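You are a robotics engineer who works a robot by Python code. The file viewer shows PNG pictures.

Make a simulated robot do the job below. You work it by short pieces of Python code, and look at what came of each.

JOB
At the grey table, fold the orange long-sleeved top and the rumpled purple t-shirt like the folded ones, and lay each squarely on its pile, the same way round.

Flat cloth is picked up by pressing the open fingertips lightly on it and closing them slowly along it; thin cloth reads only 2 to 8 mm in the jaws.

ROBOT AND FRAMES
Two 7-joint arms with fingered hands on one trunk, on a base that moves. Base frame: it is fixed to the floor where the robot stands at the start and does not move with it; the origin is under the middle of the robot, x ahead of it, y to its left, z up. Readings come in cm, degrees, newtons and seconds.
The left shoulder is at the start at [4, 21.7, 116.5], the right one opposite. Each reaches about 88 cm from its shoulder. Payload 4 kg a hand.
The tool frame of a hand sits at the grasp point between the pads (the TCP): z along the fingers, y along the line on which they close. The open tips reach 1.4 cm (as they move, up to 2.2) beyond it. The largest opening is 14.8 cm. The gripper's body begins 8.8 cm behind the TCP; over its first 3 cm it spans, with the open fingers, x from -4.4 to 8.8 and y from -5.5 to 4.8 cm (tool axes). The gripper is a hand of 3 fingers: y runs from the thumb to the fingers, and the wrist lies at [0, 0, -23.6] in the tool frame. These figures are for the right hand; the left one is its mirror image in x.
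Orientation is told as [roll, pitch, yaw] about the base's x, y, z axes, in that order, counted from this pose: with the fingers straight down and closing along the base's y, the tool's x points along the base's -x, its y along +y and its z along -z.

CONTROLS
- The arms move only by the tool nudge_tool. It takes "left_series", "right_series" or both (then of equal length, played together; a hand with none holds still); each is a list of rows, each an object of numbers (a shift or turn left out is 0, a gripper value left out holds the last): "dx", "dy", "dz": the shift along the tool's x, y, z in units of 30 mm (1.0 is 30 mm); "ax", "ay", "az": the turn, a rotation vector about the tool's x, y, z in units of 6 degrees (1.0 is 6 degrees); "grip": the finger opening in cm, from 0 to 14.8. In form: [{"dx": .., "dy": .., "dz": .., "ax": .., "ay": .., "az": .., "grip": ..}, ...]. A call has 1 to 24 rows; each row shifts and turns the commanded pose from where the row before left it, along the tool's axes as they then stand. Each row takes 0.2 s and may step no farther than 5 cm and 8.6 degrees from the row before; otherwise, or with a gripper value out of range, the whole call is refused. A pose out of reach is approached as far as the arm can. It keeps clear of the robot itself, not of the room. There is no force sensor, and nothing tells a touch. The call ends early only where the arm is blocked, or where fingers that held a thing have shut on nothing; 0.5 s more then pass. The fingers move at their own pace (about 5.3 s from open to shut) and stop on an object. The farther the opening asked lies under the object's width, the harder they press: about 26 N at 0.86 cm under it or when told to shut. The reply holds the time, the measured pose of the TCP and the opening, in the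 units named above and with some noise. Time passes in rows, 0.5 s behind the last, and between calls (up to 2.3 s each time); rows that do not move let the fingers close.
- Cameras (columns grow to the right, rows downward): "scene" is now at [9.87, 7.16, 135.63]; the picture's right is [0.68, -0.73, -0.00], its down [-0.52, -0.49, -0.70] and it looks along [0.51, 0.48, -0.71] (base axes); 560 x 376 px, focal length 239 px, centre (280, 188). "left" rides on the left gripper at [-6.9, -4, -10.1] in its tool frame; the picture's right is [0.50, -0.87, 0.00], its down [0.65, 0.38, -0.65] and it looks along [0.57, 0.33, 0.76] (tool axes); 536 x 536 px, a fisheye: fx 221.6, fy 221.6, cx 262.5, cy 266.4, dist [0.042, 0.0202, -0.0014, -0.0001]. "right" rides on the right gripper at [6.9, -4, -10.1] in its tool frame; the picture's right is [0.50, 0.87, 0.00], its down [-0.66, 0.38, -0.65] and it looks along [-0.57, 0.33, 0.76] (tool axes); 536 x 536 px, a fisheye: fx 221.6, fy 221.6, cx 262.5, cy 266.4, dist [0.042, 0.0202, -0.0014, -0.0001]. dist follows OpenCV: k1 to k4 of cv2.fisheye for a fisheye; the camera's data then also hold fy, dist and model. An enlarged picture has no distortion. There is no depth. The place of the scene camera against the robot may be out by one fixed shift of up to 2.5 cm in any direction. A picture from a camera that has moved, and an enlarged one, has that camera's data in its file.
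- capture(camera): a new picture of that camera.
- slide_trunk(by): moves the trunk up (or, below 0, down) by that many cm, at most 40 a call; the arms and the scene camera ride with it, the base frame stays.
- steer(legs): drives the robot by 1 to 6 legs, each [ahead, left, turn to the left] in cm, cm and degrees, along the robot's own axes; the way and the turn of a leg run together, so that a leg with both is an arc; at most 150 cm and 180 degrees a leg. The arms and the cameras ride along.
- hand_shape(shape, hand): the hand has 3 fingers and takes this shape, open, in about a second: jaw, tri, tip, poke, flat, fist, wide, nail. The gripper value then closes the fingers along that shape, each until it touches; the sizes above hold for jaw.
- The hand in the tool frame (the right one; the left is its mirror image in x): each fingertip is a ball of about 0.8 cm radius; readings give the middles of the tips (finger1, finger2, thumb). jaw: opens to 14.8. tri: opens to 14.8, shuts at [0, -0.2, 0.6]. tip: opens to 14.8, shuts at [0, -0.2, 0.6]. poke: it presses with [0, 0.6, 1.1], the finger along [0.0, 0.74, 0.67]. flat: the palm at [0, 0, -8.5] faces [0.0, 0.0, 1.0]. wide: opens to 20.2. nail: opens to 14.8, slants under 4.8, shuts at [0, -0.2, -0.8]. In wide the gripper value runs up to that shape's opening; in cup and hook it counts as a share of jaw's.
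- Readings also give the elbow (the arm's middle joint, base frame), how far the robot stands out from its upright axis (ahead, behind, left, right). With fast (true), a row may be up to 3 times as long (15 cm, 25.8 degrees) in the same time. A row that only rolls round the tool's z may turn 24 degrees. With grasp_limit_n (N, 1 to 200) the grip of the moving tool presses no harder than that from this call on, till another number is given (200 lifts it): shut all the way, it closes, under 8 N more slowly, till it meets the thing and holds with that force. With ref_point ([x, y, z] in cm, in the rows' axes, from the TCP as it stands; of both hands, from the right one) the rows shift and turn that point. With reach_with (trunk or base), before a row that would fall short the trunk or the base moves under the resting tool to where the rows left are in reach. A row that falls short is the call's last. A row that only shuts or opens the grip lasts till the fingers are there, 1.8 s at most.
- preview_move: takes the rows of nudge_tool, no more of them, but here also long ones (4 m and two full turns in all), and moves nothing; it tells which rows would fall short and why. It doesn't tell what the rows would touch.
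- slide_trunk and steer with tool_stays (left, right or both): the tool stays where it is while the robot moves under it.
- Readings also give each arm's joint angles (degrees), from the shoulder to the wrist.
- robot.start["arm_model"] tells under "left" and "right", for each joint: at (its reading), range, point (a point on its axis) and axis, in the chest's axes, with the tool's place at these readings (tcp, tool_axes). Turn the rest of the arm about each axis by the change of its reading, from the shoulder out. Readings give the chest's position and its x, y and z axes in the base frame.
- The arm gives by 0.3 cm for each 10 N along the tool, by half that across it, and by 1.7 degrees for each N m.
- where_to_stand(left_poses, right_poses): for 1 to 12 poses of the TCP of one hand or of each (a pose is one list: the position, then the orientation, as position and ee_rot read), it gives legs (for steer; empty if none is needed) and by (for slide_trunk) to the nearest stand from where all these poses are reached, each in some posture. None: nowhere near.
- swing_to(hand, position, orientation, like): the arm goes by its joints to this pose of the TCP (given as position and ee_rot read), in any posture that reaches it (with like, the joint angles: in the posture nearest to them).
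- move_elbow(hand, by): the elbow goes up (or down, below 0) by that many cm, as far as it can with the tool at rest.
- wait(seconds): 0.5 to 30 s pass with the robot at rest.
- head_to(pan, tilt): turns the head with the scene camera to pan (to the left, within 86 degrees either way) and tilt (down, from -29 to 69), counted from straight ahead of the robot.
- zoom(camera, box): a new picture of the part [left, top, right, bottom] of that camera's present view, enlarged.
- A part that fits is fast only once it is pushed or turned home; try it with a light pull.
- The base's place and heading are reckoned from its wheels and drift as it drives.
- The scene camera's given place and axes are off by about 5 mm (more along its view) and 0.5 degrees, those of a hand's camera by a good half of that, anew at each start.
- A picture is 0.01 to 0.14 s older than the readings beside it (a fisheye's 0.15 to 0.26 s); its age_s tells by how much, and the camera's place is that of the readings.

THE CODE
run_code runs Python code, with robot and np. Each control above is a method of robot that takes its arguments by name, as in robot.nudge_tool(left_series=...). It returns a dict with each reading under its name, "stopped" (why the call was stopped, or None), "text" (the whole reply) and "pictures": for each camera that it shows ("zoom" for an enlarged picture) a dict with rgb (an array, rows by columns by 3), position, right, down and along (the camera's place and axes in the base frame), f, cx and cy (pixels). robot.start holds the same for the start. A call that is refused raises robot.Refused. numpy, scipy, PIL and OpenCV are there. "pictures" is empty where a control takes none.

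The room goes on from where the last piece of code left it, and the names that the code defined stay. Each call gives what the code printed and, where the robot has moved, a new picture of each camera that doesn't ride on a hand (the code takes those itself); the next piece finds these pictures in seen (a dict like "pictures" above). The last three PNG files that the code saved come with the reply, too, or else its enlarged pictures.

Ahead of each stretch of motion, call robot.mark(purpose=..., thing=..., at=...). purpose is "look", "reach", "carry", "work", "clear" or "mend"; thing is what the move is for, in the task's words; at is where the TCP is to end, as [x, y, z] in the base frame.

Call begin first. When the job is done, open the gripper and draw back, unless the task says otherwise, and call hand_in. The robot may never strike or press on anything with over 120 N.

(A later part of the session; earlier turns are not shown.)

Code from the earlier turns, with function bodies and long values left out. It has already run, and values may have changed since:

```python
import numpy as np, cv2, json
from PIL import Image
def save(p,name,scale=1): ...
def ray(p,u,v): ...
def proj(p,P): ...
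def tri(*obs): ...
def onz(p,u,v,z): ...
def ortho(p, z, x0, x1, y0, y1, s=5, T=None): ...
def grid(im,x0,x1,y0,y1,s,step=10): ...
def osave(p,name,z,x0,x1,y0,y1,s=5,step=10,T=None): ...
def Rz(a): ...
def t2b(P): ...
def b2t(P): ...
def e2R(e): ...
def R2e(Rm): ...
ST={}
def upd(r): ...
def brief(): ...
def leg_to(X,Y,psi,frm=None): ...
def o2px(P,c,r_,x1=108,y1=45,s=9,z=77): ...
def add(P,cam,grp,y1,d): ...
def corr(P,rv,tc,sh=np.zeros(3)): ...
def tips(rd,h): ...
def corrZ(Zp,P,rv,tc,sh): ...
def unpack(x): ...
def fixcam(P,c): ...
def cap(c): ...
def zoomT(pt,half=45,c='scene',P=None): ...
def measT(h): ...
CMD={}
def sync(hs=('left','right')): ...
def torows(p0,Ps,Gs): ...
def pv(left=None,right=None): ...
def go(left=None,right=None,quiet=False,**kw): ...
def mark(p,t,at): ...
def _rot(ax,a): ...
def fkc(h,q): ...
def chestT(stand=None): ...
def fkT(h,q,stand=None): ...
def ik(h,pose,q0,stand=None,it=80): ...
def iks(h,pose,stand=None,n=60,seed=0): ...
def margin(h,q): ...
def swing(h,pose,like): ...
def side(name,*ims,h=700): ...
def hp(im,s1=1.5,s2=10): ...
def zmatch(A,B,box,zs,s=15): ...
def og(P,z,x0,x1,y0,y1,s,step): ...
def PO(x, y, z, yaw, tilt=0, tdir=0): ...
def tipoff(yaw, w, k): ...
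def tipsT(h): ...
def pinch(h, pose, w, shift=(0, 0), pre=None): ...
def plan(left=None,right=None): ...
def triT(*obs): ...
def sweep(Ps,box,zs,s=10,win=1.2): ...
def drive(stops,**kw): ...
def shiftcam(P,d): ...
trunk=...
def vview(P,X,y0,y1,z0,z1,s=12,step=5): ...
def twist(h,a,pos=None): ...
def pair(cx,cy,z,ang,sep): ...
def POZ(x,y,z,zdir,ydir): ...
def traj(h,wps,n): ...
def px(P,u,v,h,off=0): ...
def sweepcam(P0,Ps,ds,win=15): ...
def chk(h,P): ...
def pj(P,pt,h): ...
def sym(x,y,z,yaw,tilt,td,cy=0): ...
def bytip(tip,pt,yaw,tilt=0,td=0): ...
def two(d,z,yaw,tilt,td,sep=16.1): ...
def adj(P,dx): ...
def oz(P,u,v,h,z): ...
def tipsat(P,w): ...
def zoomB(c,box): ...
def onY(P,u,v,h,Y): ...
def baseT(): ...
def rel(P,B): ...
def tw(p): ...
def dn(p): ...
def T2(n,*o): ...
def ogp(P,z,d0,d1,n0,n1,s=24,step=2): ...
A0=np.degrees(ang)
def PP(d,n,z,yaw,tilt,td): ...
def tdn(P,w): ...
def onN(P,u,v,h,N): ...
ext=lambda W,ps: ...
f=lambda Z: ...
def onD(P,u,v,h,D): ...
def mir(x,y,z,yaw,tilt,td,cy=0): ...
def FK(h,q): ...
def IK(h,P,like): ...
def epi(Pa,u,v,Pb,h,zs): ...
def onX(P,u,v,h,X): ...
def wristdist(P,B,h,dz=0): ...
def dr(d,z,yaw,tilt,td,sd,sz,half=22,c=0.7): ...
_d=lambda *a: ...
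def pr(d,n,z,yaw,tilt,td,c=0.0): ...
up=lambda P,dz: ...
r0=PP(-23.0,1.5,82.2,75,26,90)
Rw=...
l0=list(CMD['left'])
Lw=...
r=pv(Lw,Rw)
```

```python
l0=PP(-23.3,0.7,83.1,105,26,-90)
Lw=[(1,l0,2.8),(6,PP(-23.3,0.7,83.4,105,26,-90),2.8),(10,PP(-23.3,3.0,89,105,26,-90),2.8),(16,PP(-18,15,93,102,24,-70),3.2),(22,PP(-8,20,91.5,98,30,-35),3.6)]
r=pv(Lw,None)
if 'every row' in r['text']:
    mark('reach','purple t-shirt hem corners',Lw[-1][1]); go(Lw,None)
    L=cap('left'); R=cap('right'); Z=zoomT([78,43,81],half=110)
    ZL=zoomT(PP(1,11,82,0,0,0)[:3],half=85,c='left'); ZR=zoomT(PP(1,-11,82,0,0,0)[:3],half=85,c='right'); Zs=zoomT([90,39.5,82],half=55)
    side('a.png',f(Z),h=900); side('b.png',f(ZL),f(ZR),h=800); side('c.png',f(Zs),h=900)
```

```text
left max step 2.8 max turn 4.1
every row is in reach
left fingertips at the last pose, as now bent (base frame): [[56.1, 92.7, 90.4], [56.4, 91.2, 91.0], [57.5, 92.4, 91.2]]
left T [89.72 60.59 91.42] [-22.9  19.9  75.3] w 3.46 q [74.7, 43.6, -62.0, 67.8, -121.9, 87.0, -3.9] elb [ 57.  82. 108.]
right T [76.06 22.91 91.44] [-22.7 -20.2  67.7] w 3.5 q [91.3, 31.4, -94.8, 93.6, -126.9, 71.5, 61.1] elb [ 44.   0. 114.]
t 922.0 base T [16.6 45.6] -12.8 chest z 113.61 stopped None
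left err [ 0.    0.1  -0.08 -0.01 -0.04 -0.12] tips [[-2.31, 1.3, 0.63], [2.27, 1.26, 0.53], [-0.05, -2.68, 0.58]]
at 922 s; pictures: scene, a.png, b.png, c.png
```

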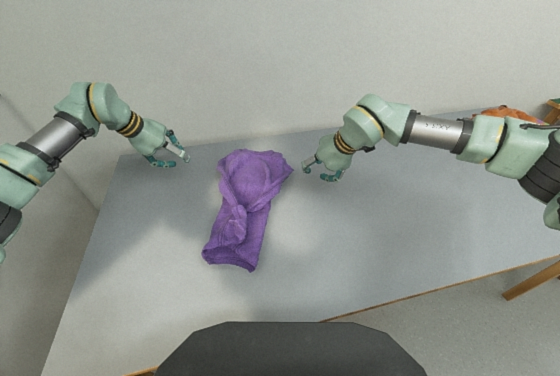

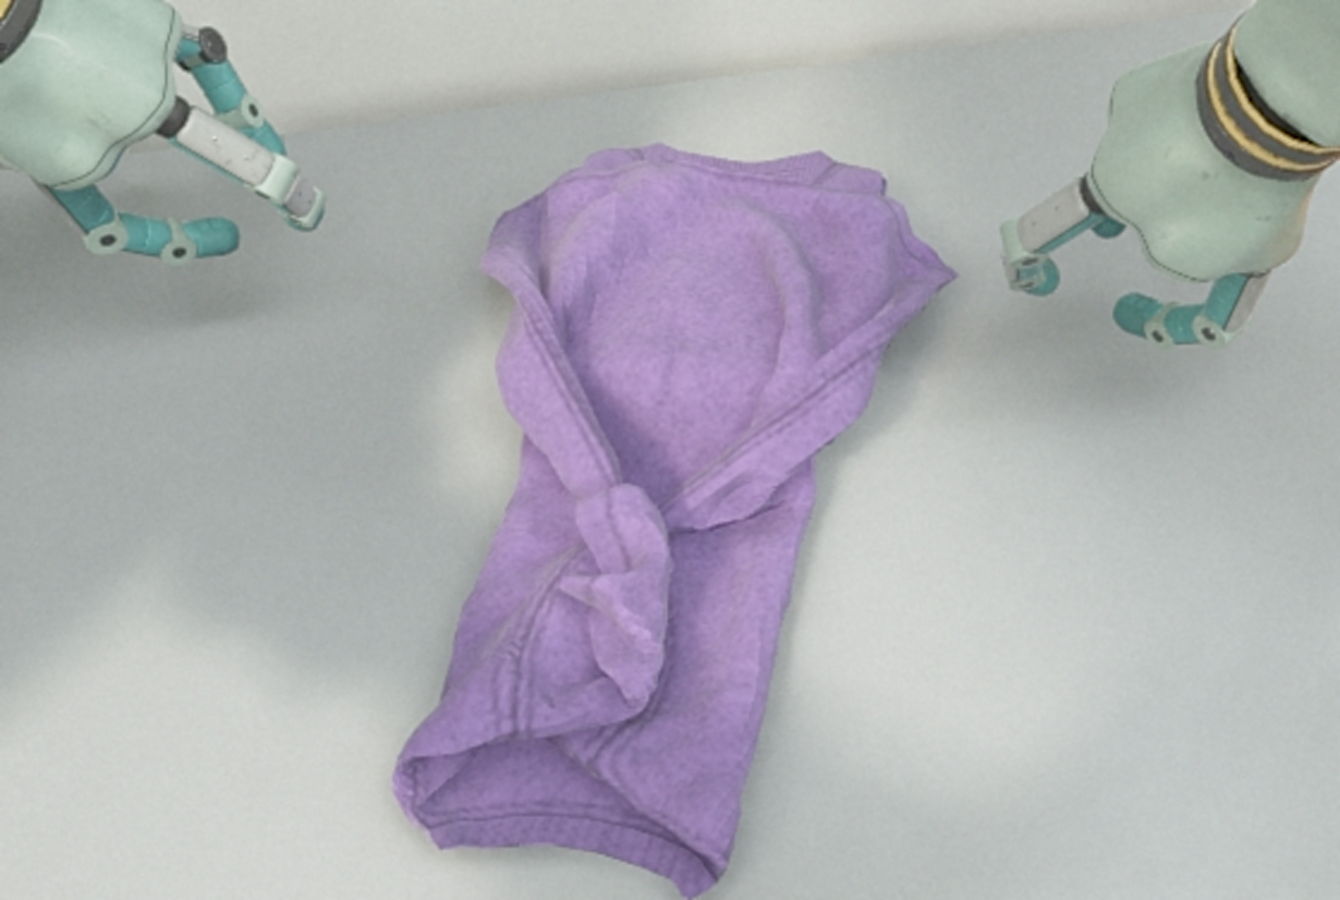

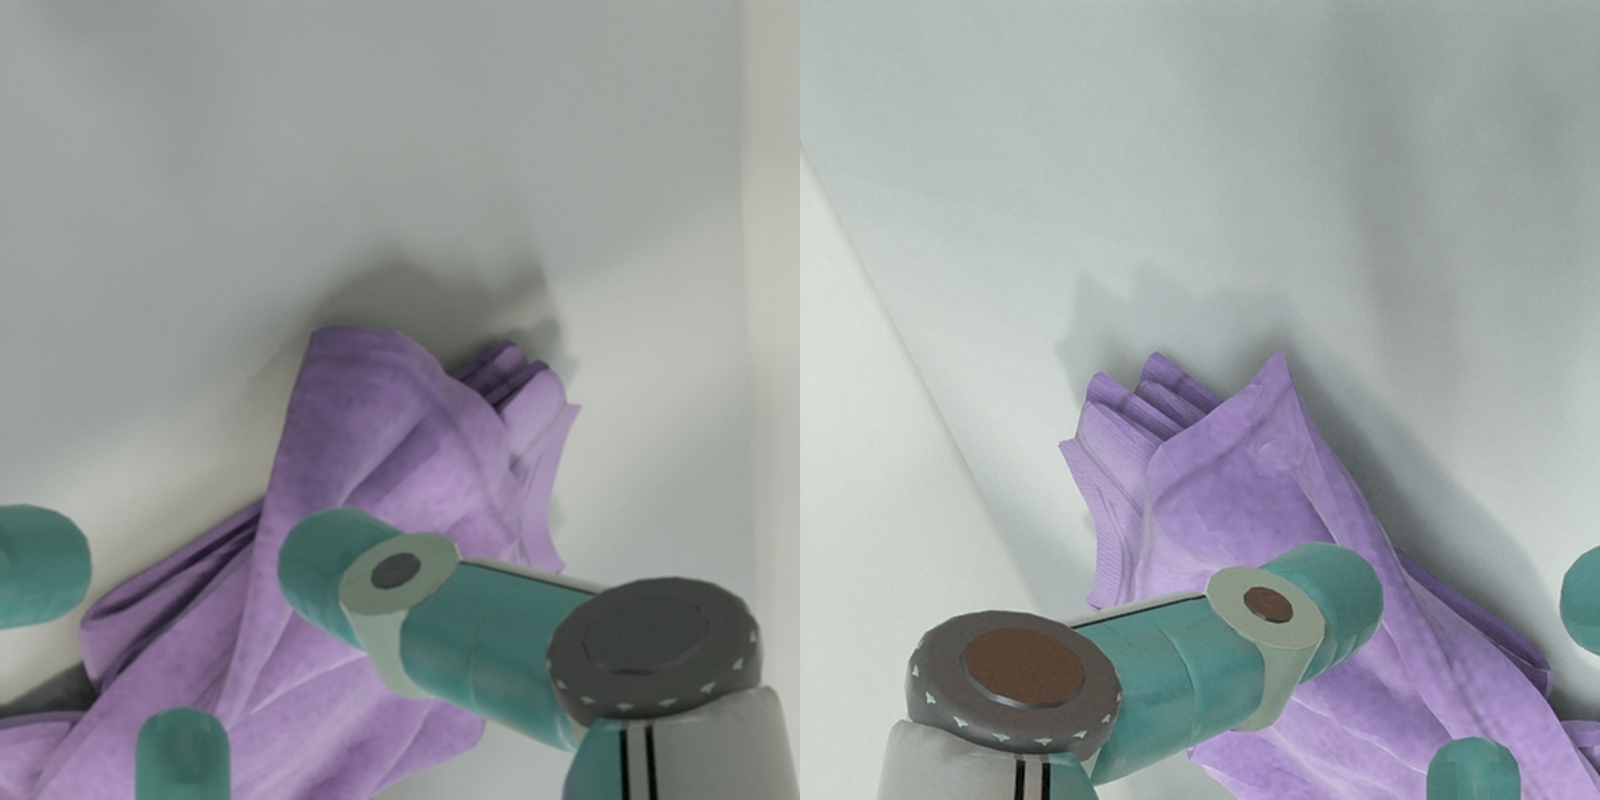

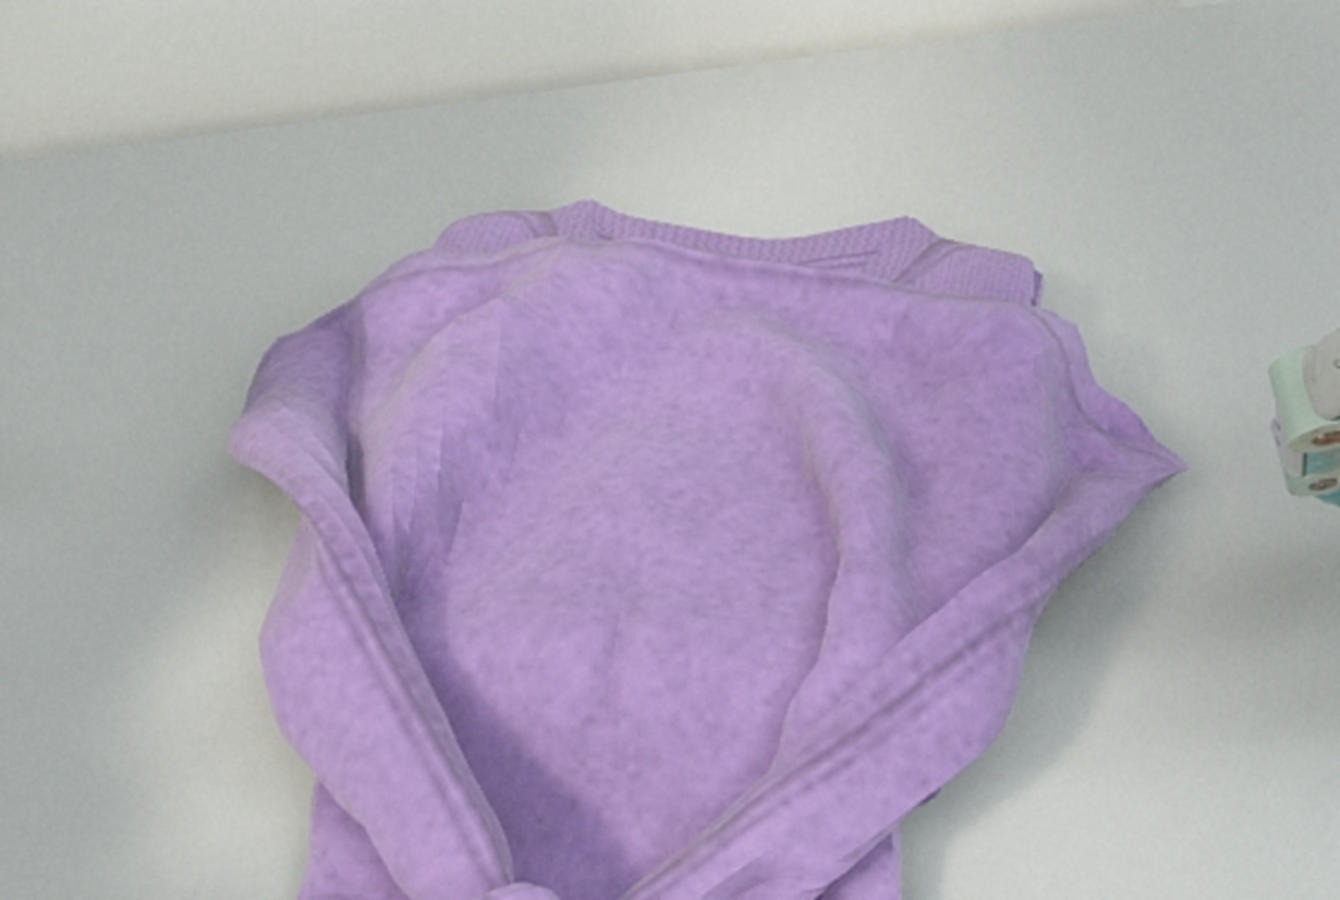

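```python
T2('R corner',px(Zs,1187,467,900),px(ZR,481,352,800))
T2('R hem kink',px(Zs,1077,323,900),px(ZR,360,440,800))
T2('R seam x hemline',px(Zs,1140,483,900),px(ZR,497,385,800))
T2('L corner',px(Zs,228,447,900),px(ZL,313,330,800))
T2('L hem bend',px(Zs,277,338,900),px(ZL,410,335,800))
T2('L hem 2',px(Zs,355,300,900),px(ZL,470,388,800))
T2('pile collar L',px(Zs,590,200,900),px(ZL,581,404,800))
T2('pile collar R',px(Zs,907,217,900),px(ZR,260,443,800))
Image.fromarray(np.hstack([ogp(ZL,82.5,-14,12,-2,17,26),ogp(Zs,82.5,-14,12,-16,16,26),ogp(ZR,82.5,-14,12,-17,2,26)]).astype(np.uint8)).save('c.png')
for nm,(u,v) in dict(a=(300,497),b=(380,565),c=(440,710),d=(262,650)).items(): print(nm,[(dn(oz(Zs,u,v,900,z)).tolist(),(np.array(proj(ZL,t2b(oz(Zs,u,v,900,z))))*800/np.asarray(ZL['rgb']).shape[0]).round(0).tolist()) for z in(81,83,85)])
for nm,(u,v) in dict(a=(1050,590),b=(1020,550),c=(880,660)).items(): print(nm,[(dn(oz(Zs,u,v,900,z)).tolist(),(np.array(proj(ZR,t2b(oz(Zs,u,v,900,z))))*800/np.asarray(ZR['rgb']).shape[0]+[800,0]).round(0).tolist()) for z in(81,83,85)])
```

```text
R corner [89.1 25.2 79.6] d,n,z [  2.6 -13.7  79.6] [0.02, 0.02]
R hem kink [92.3 27.7 82.7] d,n,z [  4.8 -10.3  82.7] [0.03, 0.03]
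R seam x hemline [89.2 26.5 79.1] d,n,z [  2.3 -12.4  79.1] [0.06, 0.06]
L corner [97.3 51.7 78.8] d,n,z [ 2.  14.1 78.8] [0.46, 0.46]
L hem bend [99.4 50.  80.7] d,n,z [ 4.5 13.1 80.7] [0.2, 0.2]
L hem 2 [99.7 47.5 81.7] d,n,z [ 5.6 10.8 81.7] [0.42, 0.42]
pile collar L [104.   40.2  80.9] d,n,z [12.   5.3 80.9] [0.2, 0.2]
pile collar R [100.4  31.   81. ] d,n,z [11.5 -4.6 81. ] [0.03, 0.03]
a [([-2.8, 10.5, 81.0], [236.0, 530.0]), ([-5.0, 9.5, 83.0], [220.0, 621.0]), ([-7.2, 8.6, 85.0], [205.0, 714.0])]
b [([-5.3, 7.5, 81.0], [198.0, 625.0]), ([-7.4, 6.7, 83.0], [185.0, 706.0]), ([-9.4, 5.9, 85.0], [172.0, 791.0])]
c [([-10.4, 4.8, 81.0], [108.0, 743.0]), ([-12.3, 4.0, 83.0], [98.0, 818.0]), ([-14.1, 3.3, 85.0], [87.0, 896.0])]
d [([-8.7, 9.9, 81.0], [94.0, 643.0]), ([-10.6, 8.9, 83.0], [84.0, 730.0]), ([-12.7, 8.0, 85.0], [69.0, 822.0])]
a [([-4.4, -10.3, 81.0], [1413.0, 568.0]), ([-6.5, -10.5, 83.0], [1433.0, 633.0]), ([-8.5, -10.6, 85.0], [1456.0, 706.0])]
b [([-2.9, -9.4, 81.0], [1372.0, 561.0]), ([-5.1, -9.6, 83.0], [1392.0, 625.0]), ([-7.1, -9.8, 85.0], [1412.0, 696.0])]
c [([-7.5, -6.2, 81.0], [1452.0, 684.0]), ([-9.4, -6.5, 83.0], [1470.0, 743.0]), ([-11.4, -6.8, 85.0], [1493.0, 811.0])]
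at 922 s; pictures: c.png
```

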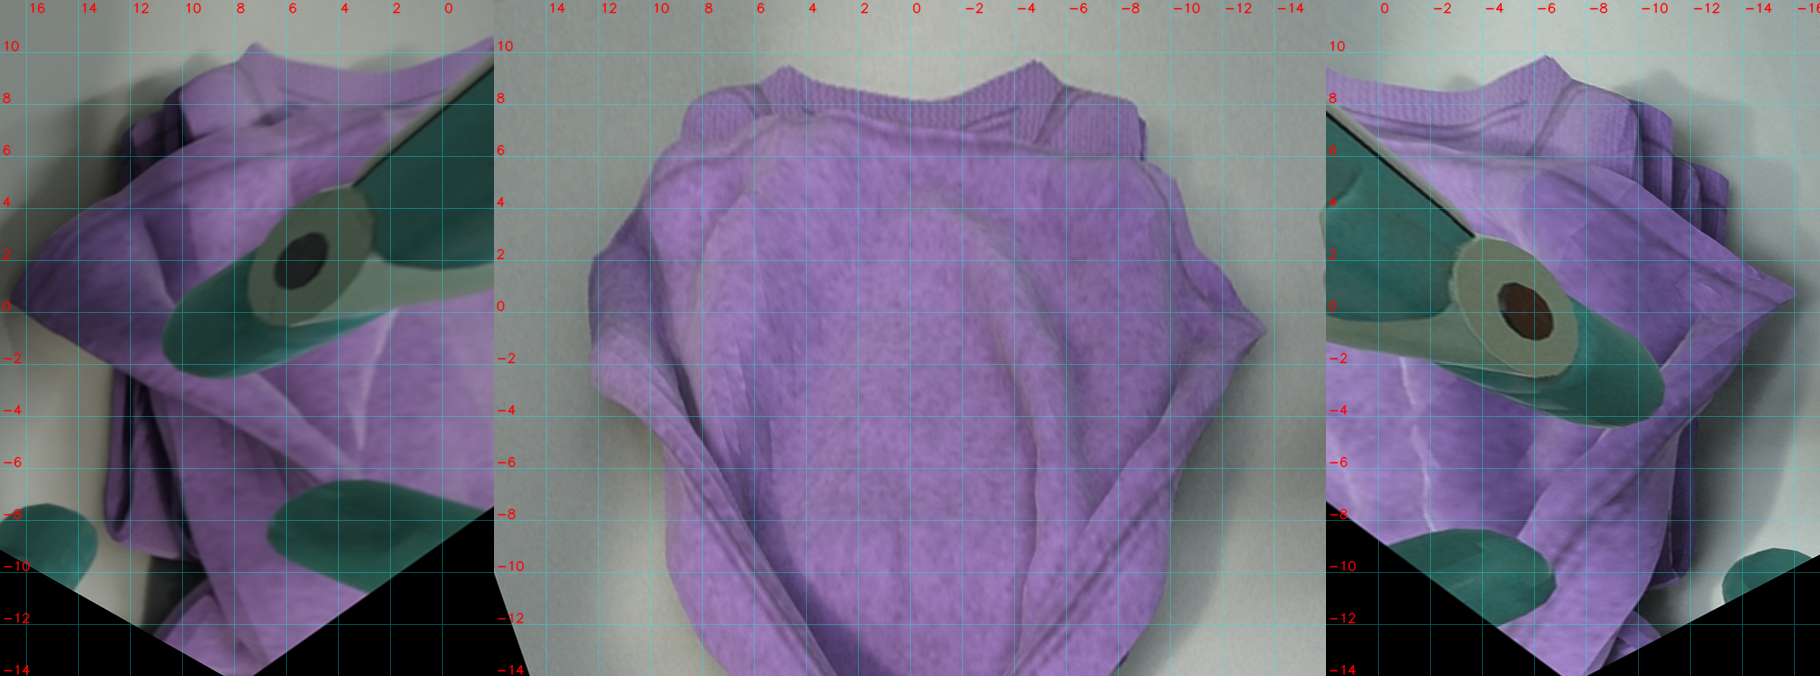

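```python
print(ST['left_shape'],ST['right_shape'])
def lowtip(d,n,z,yaw,tilt,td,w):
    P=np.array(PP(0,0,0,yaw,tilt,td),float); r=0.8+0.5*w
    T=np.array([[r*0.866,r/2,0.6],[-r*0.866,r/2,0.6],[0,-r,0.6]])@e2R(P[3:]).T
    t=T[T[:,2].argmin()]; P[:3]=np.array(PP(d,n,z,0,0,0)[:3])-t; return list(P)
SW=[(-4.5,15.0,82),(-2.3,13.5,79.45),(3.2,12.0,79.45),(4.1,12.8,83),(4.7,11.2,86),(5.2,7.8,87),(5.6,4.9,85.6),(5.8,4.2,84.8)]
ks=[12,16,22,26,29,32,35,37]
Rw=[(k,lowtip(d,-n,z,52,52,22,9),9) for k,(d,n,z) in zip(ks,SW)]
Lw=[(k,lowtip(d,n,z,130,52,-20,9),9) for k,(d,n,z) in zip(ks,SW)]
r=pv(None,Rw); r=pv(Lw,None)
for h,W in(('left',Lw),('right',Rw)):
    q=np.array(ST[h+'_joint angles'])
    for w in W:
        q=IK(h,w[1],q); print(h,q.round(0),[dn(t).tolist() for t in tipsat(w[1],9)])
```

```text
jaw jaw
right max step 1.3 max turn 4.4
right hand would fall short: row 24 (row 24: the arm is stretched; short by 0.4 cm and 0.0 degrees; the last pose is in reach with the trunk moved by -5.0 cm; with reach_with the robot looks for a place from which the rows are in reach)
right fingertips at the last pose, as now bent (base frame): [[74.3, 70.4, 87.0], [75.3, 73.5, 90.0], [77.4, 69.5, 90.0]]
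left max step 1.3 max turn 4.6
every row is in reach
left fingertips at the last pose, as now bent (base frame): [[73.5, 77.7, 86.8], [75.3, 74.8, 90.0], [76.4, 79.2, 89.9]]
left [  52.   34.  -40.   75. -140.   60.   40.] [[-1.5, 9.0, 88.3], [-4.4, 15.0, 82.0], [1.6, 17.6, 88.3]]
left [  53.   29.  -41.   66. -140.   56.   37.] [[0.7, 7.5, 85.7], [-2.3, 13.5, 79.4], [3.9, 16.2, 85.7]]
left [  62.   18.  -39.   43. -133.   51.   24.] [[6.3, 6.0, 85.7], [3.2, 12.0, 79.4], [9.4, 14.6, 85.7]]
left [  66.   19.  -40.   41. -133.   54.   23.] [[7.1, 6.8, 89.3], [4.1, 12.8, 83.0], [10.3, 15.5, 89.3]]
left [  68.   18.  -41.   42. -135.   57.   26.] [[7.7, 5.2, 92.3], [4.7, 11.2, 86.0], [10.9, 13.9, 92.3]]
left [  69.   15.  -43.   44. -139.   58.   31.] [[8.2, 1.8, 93.3], [5.2, 7.8, 87.0], [11.4, 10.5, 93.3]]
left [  69.   12.  -43.   42. -141.   55.   34.] [[8.6, -1.1, 91.9], [5.6, 4.9, 85.6], [11.8, 7.5, 91.9]]
left [  68.   11.  -43.   40. -141.   54.   34.] [[8.9, -1.8, 91.1], [5.8, 4.2, 84.8], [12.0, 6.9, 91.1]]
right [  71.   21.  -82.   84. -169.   65.  102.] [[-4.5, -15.0, 82.0], [-1.7, -8.9, 88.3], [1.8, -17.4, 88.3]]
right [  69.   17.  -82.   74. -167.   59.  101.] [[-2.3, -13.5, 79.4], [0.5, -7.4, 85.7], [4.0, -15.9, 85.7]]
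right [  71.    7.  -79.   52. -156.   47.   91.] [[3.2, -12.0, 79.4], [6.0, -5.9, 85.7], [9.5, -14.4, 85.7]]
right [  74.    9.  -79.   53. -152.   50.   88.] [[4.1, -12.8, 83.0], [6.9, -6.7, 89.3], [10.4, -15.2, 89.3]]
right [  77.    6.  -78.   50. -150.   52.   85.] [[4.7, -11.2, 86.0], [7.5, -5.1, 92.3], [10.9, -13.6, 92.3]]
right [  79.   -1.  -77.   40. -147.   50.   82.] [[5.2, -7.8, 87.0], [8.0, -1.7, 93.3], [11.5, -10.2, 93.3]]
right [  79.  -11.  -74.   21. -142.   43.   75.] [[5.6, -4.9, 85.6], [8.4, 1.1, 91.9], [11.9, -7.3, 91.9]]
right [  79.  -16.  -71.   11. -138.   38.   69.] [[5.8, -4.2, 84.8], [8.6, 1.8, 91.1], [12.1, -6.6, 91.1]]
at 922 s; pictures: scene
```

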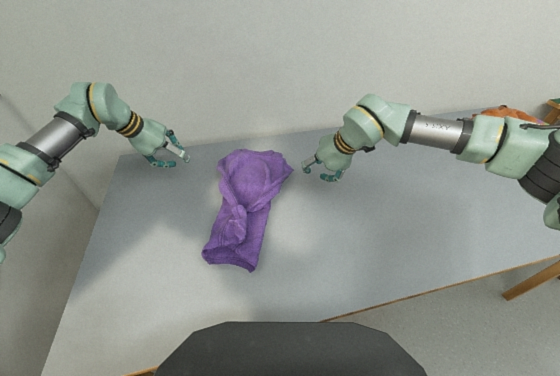

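```python
mark('reach','purple t-shirt hem corners',Rw[0][1])
trunk(-10,tool_stays='both')
Lw0=[(14,lowtip(-4.0,14.6,81.2,130,52,-20,9),9)]; Rw0=[(14,lowtip(-4.0,-14.6,81.2,54,52,24,9),9)]
r=pv(Lw0,Rw0)
if 'every row' in r['text']:
    go(Lw0,Rw0)
    L=cap('left'); R=cap('right'); Z=zoomT([85,41,83],half=100)
    side('a.png',f(Z),h=900); side('b.png',f(L),f(R),h=800)
    print([dn(t) for t in tipsT('left')],[dn(t) for t in tipsT('right')])
```

```text
left T [89.7  60.49 91.58] [-22.9  19.9  75.3] w 3.46 q [86.6, 42.7, -63.8, 65.4, -122.8, 98.5, -6.8] elb [ 58.  82. 103.]
right T [76.05 22.91 91.6 ] [-22.7 -20.1  67.7] w 3.5 q [101.9, 30.8, -92.7, 91.6, -118.6, 79.7, 54.4] elb [ 43.   1. 110.]
t 924.1 base T [16.6 45.6] -12.8 chest z 103.58 stopped None
left max step 1.2 max turn 4.0
right max step 1.2 max turn 3.7
every row is in reach
left fingertips at the last pose, as now bent (base frame): [[62.7, 87.0, 83.2], [64.5, 84.2, 86.3], [65.6, 88.6, 86.3]]
right fingertips at the last pose, as now bent (base frame): [[65.7, 59.0, 83.3], [66.6, 62.2, 86.2], [68.8, 58.3, 86.3]]
left T [93.99 52.46 85.66] [-32.7  43.1  98.5] w 8.98 q [64.1, 37.7, -47.3, 79.3, -138.6, 67.9, 45.4] elb [57. 80. 92.]
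right T [85.33 26.66 85.61] [-33.  -43.   48.6] w 8.98 q [84.5, 22.8, -87.3, 88.2, -157.2, 67.8, 101.4] elb [ 47.   5. 100.]
t 927.4 base T [16.6 45.6] -12.8 chest z 103.6 stopped None
left err [ 0.    0.1  -0.09 -0.08  0.07  0.16] tips [[-4.52, 2.55, 0.64], [4.51, 2.59, 0.6], [-0.09, -5.31, 0.58]]
right err [ 0.01 -0.02 -0.14 -0.38  0.03 -0.06] tips [[4.51, 2.57, 0.61], [-4.58, 2.67, 0.63], [0.0, -5.24, 0.52]]
[array([-3.9, 14.7, 81.2]), array([-1. ,  8.8, 87.4]), array([ 2.1, 17.4, 87.3])] [array([ -3.9, -14.6,  81.1]), array([-1.4, -8.4, 87.3]), array([  2.2, -16.9,  87.4])]
at 927 s; pictures: scene, a.png, b.png
```

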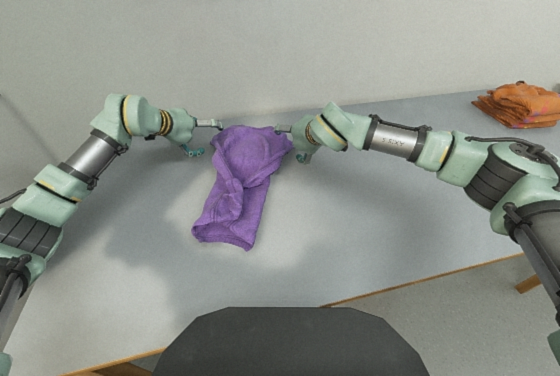

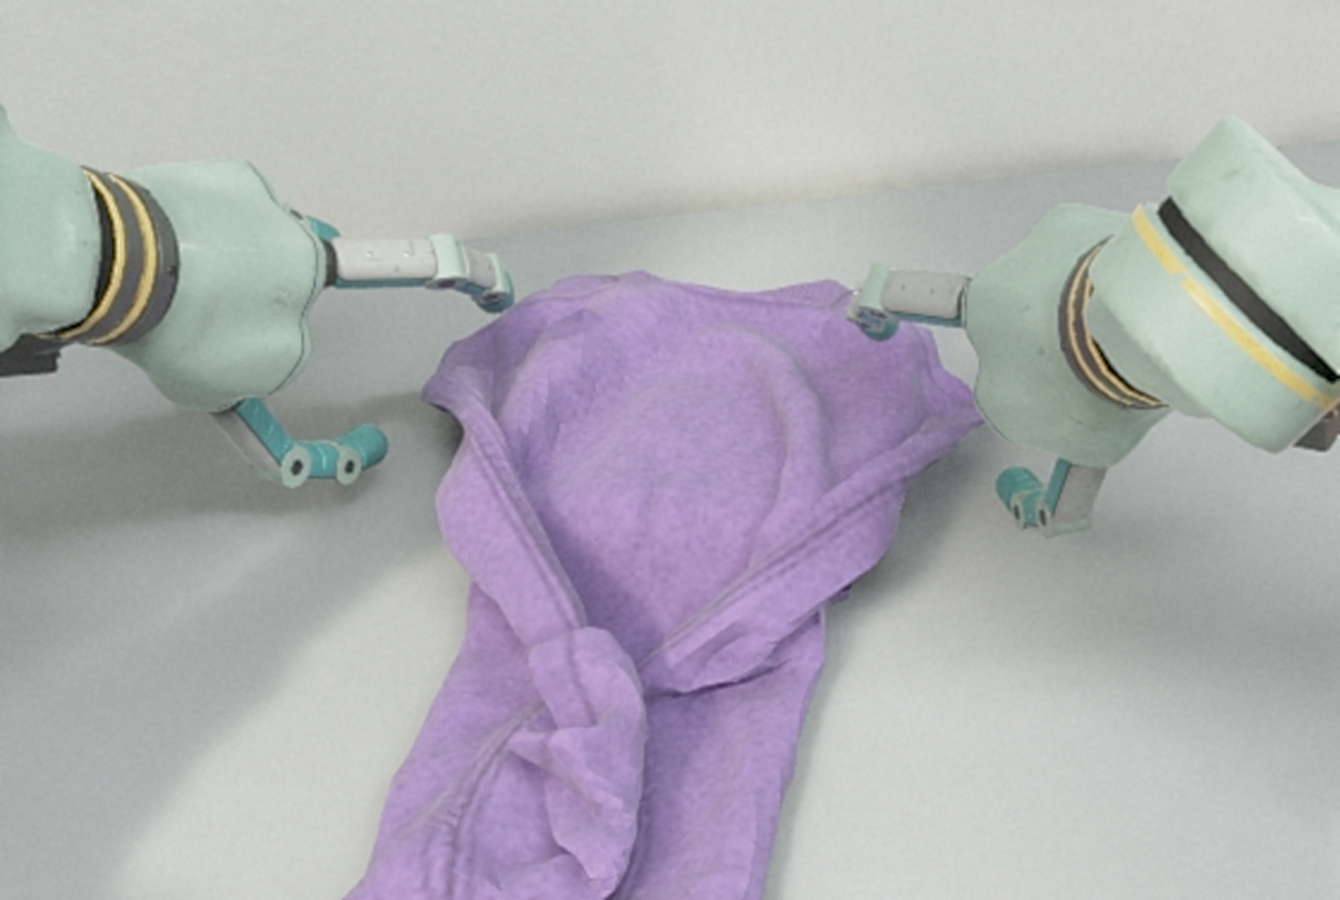

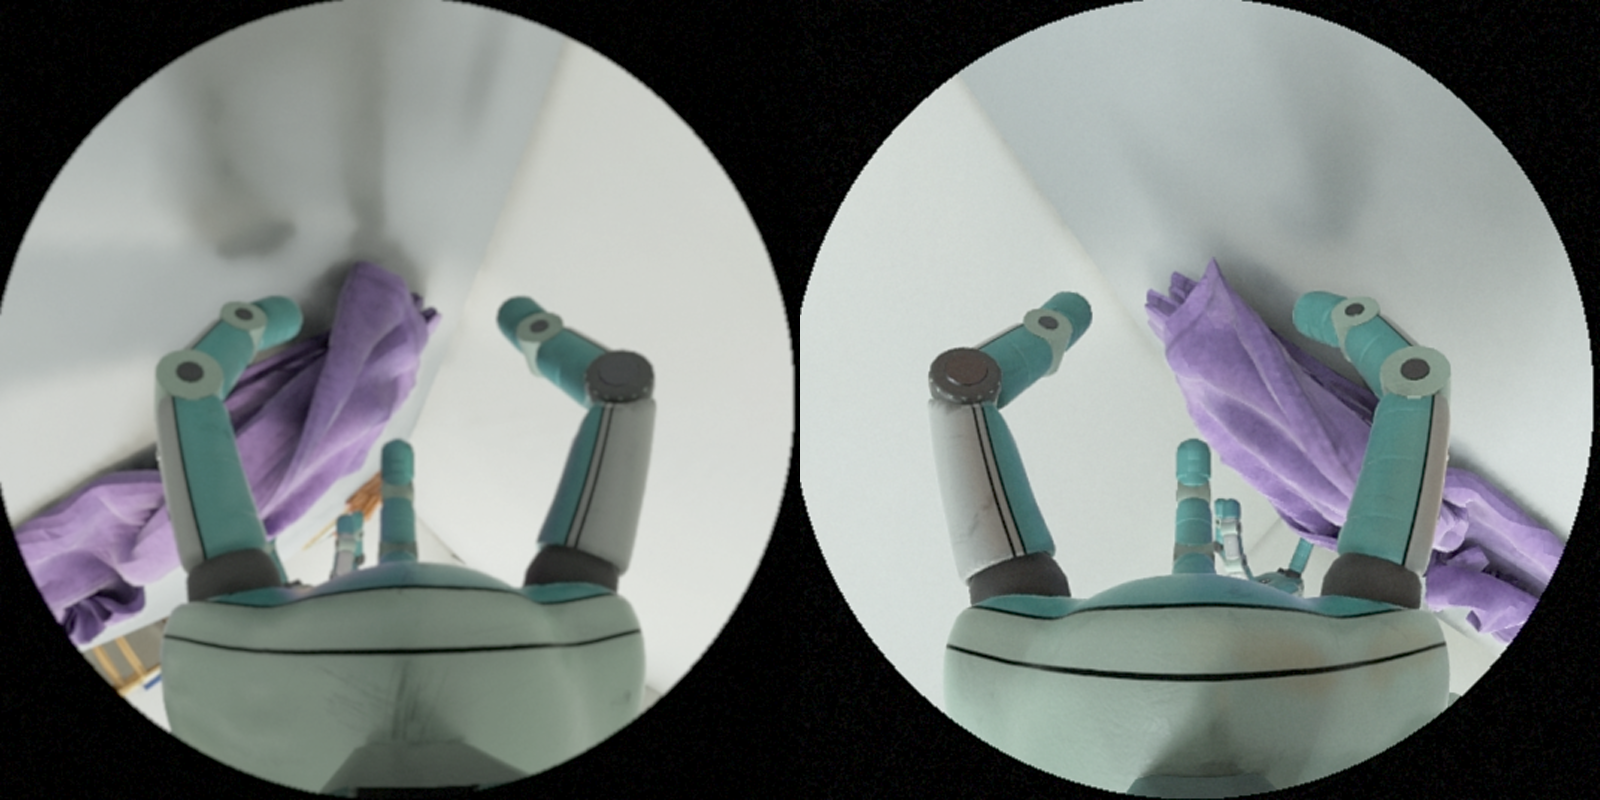

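```python
def onplane(P,u,v,h,p0,nv):
    k=np.asarray(P['rgb']).shape[0]/h; c=b2t(P['position']); a=b2t(onz(P,u*k,v*k,70.)); dv=a-c
    return c+dv*((p0-c)@nv)/(dv@nv)
tp=tipsT('left')[0]; a=np.radians(A0-20); nv=np.array([-np.sin(a),np.cos(a),0])
for (u,v) in((297,467),(348,467)): print('scene',dn(onplane(Z,u,v,900,tp-0.95*nv,nv)))
for (u,v) in((188,373),(243,314)): print('left',dn(onplane(L,u,v,800,tp+0.95*nv,nv)))
T2('L corner',px(Z,422,397,900),px(L,355,264,800))
T2('R corner',px(Zs,1187,467,900),px(R,1214-800,258,800))
ZL=zoomT(PP(0,12,80.5,0,0,0)[:3],half=60,c='left'); ZR=zoomT(PP(0,-12,80.5,0,0,0)[:3],half=60,c='right')
side('a.png',f(ZL),f(ZR),h=800)
```

```text
scene [-8.9 15.5 82.9]
scene [-6.4 14.6 81.1]
left [-8.1 17.3 83.8]
left [-5.7 16.4 82. ]
L corner [97.  51.8 79.4] d,n,z [ 1.7 14.1 79.4] [0.14, 0.14]
R corner [88.9 25.2 79.7] d,n,z [  2.4 -13.7  79.7] [0.03, 0.03]
at 927 s; pictures: a.png
```

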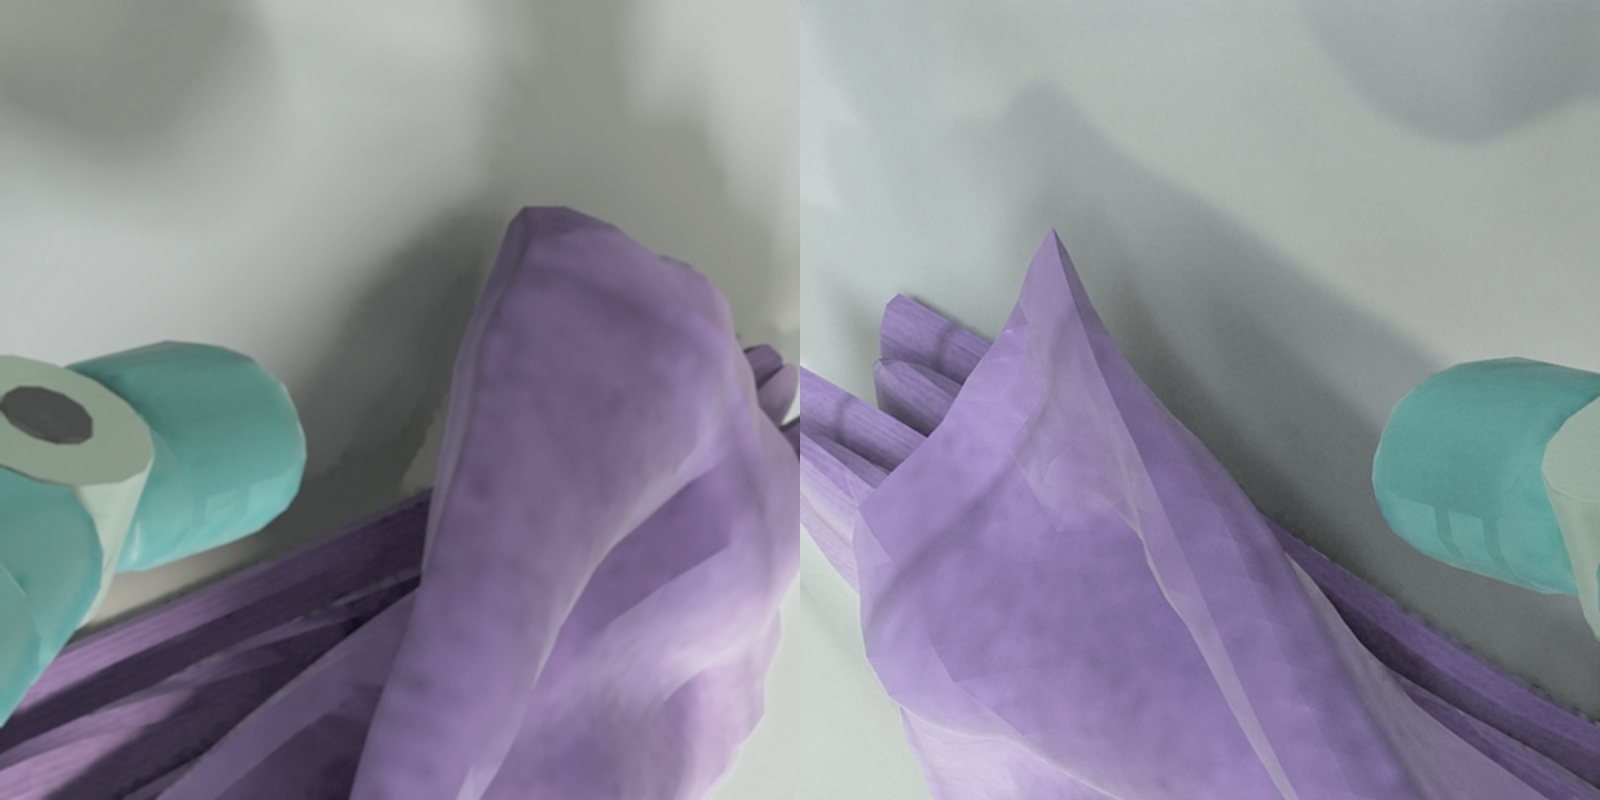

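```python
lt=lambda d,n,z,t=52: lowtip(d,n,z,130,t,-20,9)
rt=lambda d,n,z,t=52: lowtip(d,-n,z,54,t,24,9)
Lw=[(4,lt(-2.8,12.9,79.4)),(11,lt(2.7,11.7,79.35)),(17,lt(3.8,12.3,83.0))]
Rw=[(4,rt(-3.2,12.7,79.45)),(11,rt(2.7,11.3,79.4)),(17,rt(3.7,12.0,83.0))]
r=pv(Lw,Rw)
if 'every row' in r['text']:
    mark('work','purple t-shirt hem corners',Rw[-1][1]); go(Lw,Rw)
    L=cap('left'); R=cap('right'); Z=zoomT([90,39.5,84],half=70)
    ZL=zoomT(PP(3,10,83,0,0,0)[:3],half=95,c='left'); ZR=zoomT(PP(3,-10,83,0,0,0)[:3],half=95,c='right')
    side('a.png',f(Z),h=800); side('b.png',f(ZL),f(ZR),h=800)
    print([dn(t) for t in tipsT('left')],[dn(t) for t in tipsT('right')])
```

```text
left max step 1.0 max turn 0.0
right max step 1.1 max turn 0.0
every row is in reach
left fingertips at the last pose, as now bent (base frame): [[69.2, 85.9, 83.0], [72.8, 80.4, 89.1], [75.0, 89.2, 89.1]]
right fingertips at the last pose, as now bent (base frame): [[71.6, 61.6, 83.0], [73.5, 68.0, 89.2], [78.1, 60.0, 89.2]]
left T [100.74  47.77  87.42] [-32.6  43.   98.4] w 8.99 q [74.2, 23.9, -48.6, 51.7, -133.8, 63.8, 33.2] elb [61. 71. 96.]
right T [93.49 26.65 87.49] [-33.  -43.   48.6] w 8.99 q [86.1, 11.7, -84.4, 60.5, -143.4, 57.0, 87.0] elb [ 50.  11. 102.]
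t 931.5 base T [16.6 45.6] -12.8 chest z 103.62 stopped None
left err [ 0.09  0.07 -0.13  0.02 -0.03  0.06] tips [[-4.52, 2.55, 0.64], [4.51, 2.59, 0.6], [-0.09, -5.31, 0.58]]
right err [ 0.05 -0.05 -0.06 -0.38  0.03 -0.06] tips [[4.53, 2.62, 0.62], [-4.58, 2.67, 0.63], [0.0, -5.24, 0.52]]
[array([ 4. , 12.4, 82.9]), array([ 6.9,  6.6, 89.1]), array([10. , 15.1, 89.1])] [array([  3.8, -12. ,  83. ]), array([ 6.4, -5.8, 89.2]), array([ 10. , -14.3,  89.3])]
at 932 s; pictures: scene, a.png, b.png
```

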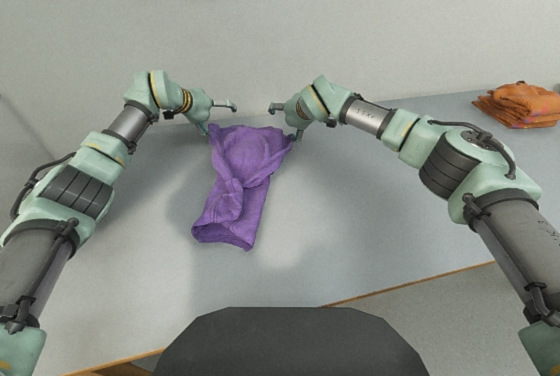

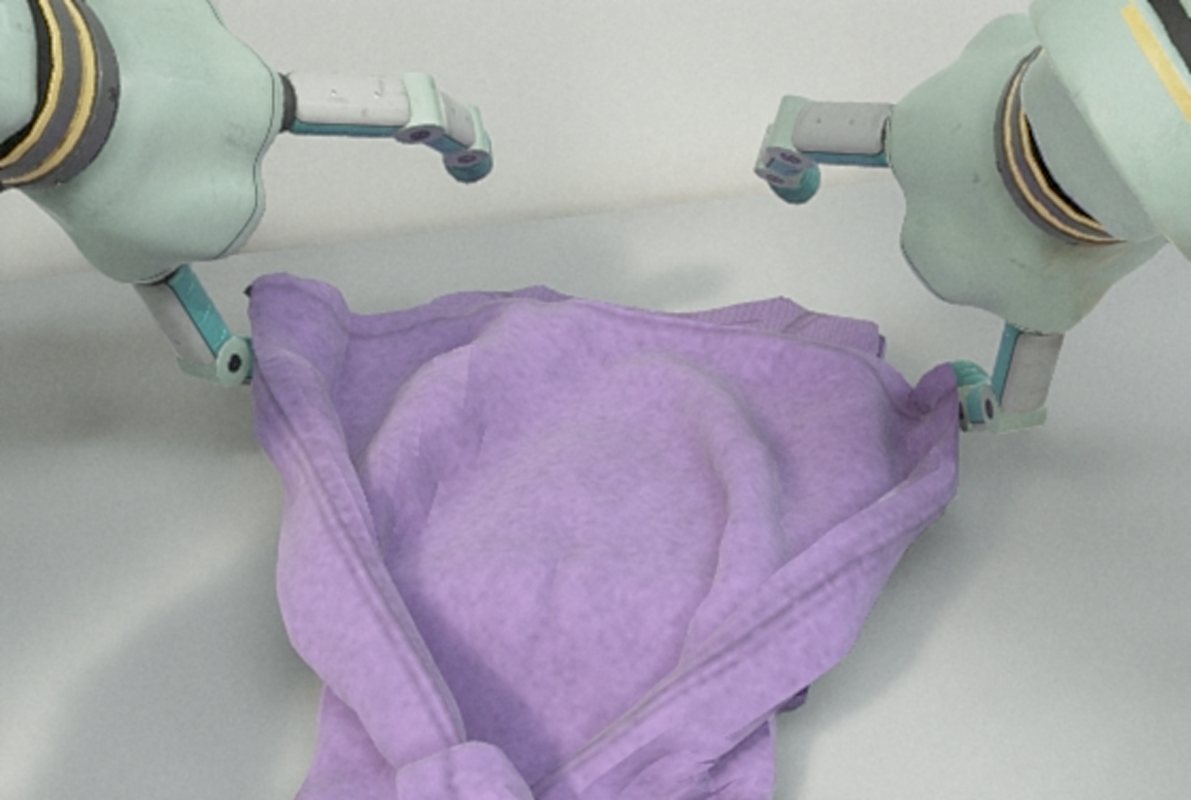

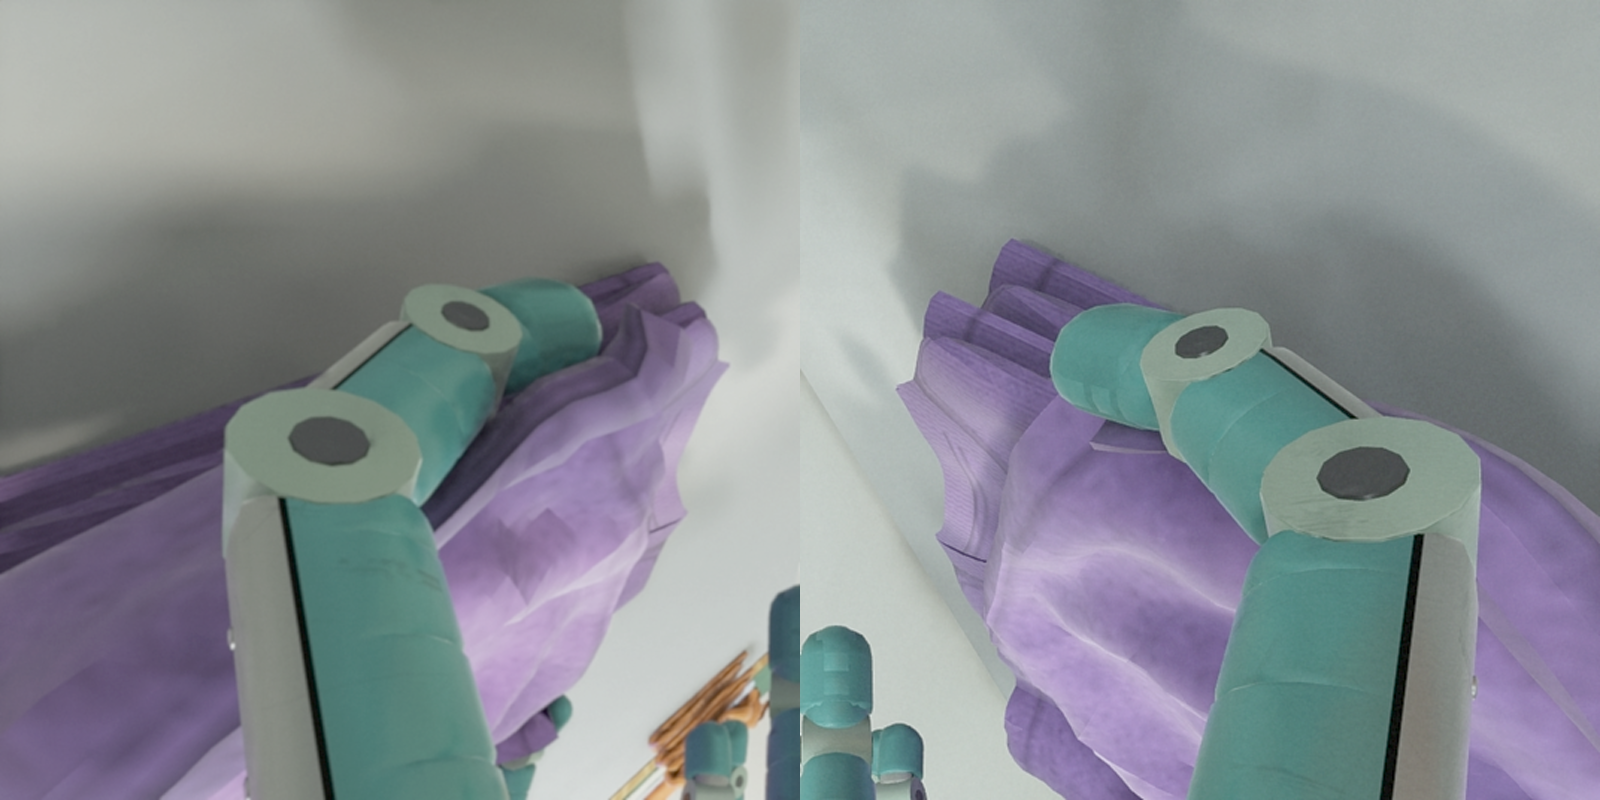

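```python
Za=zoomT(PP(2,11,83.5,0,0,0)[:3],half=22); Zb=zoomT(PP(2,-11,83.5,0,0,0)[:3],half=22)
side('a.png',f(Za),f(Zb),h=620)
Zc=zoomT(PP(3,-11.5,83.5,0,0,0)[:3],half=30,c='left'); Zd=zoomT(PP(3,11.5,83.5,0,0,0)[:3],half=30,c='right')
side('b.png',f(Zc),f(Zd),h=700)
for P,nm in((Za,'L'),(Zb,'R')):
    k=620/np.asarray(P['rgb']).shape[0]; print(nm,(np.array(proj(P,t2b(tipsT('left' if nm=='L' else 'right')[0])))*k).round(0))
```

```text
L [416. 280.]
R [553. 285.]
at 935 s; pictures: a.png, b.png
```

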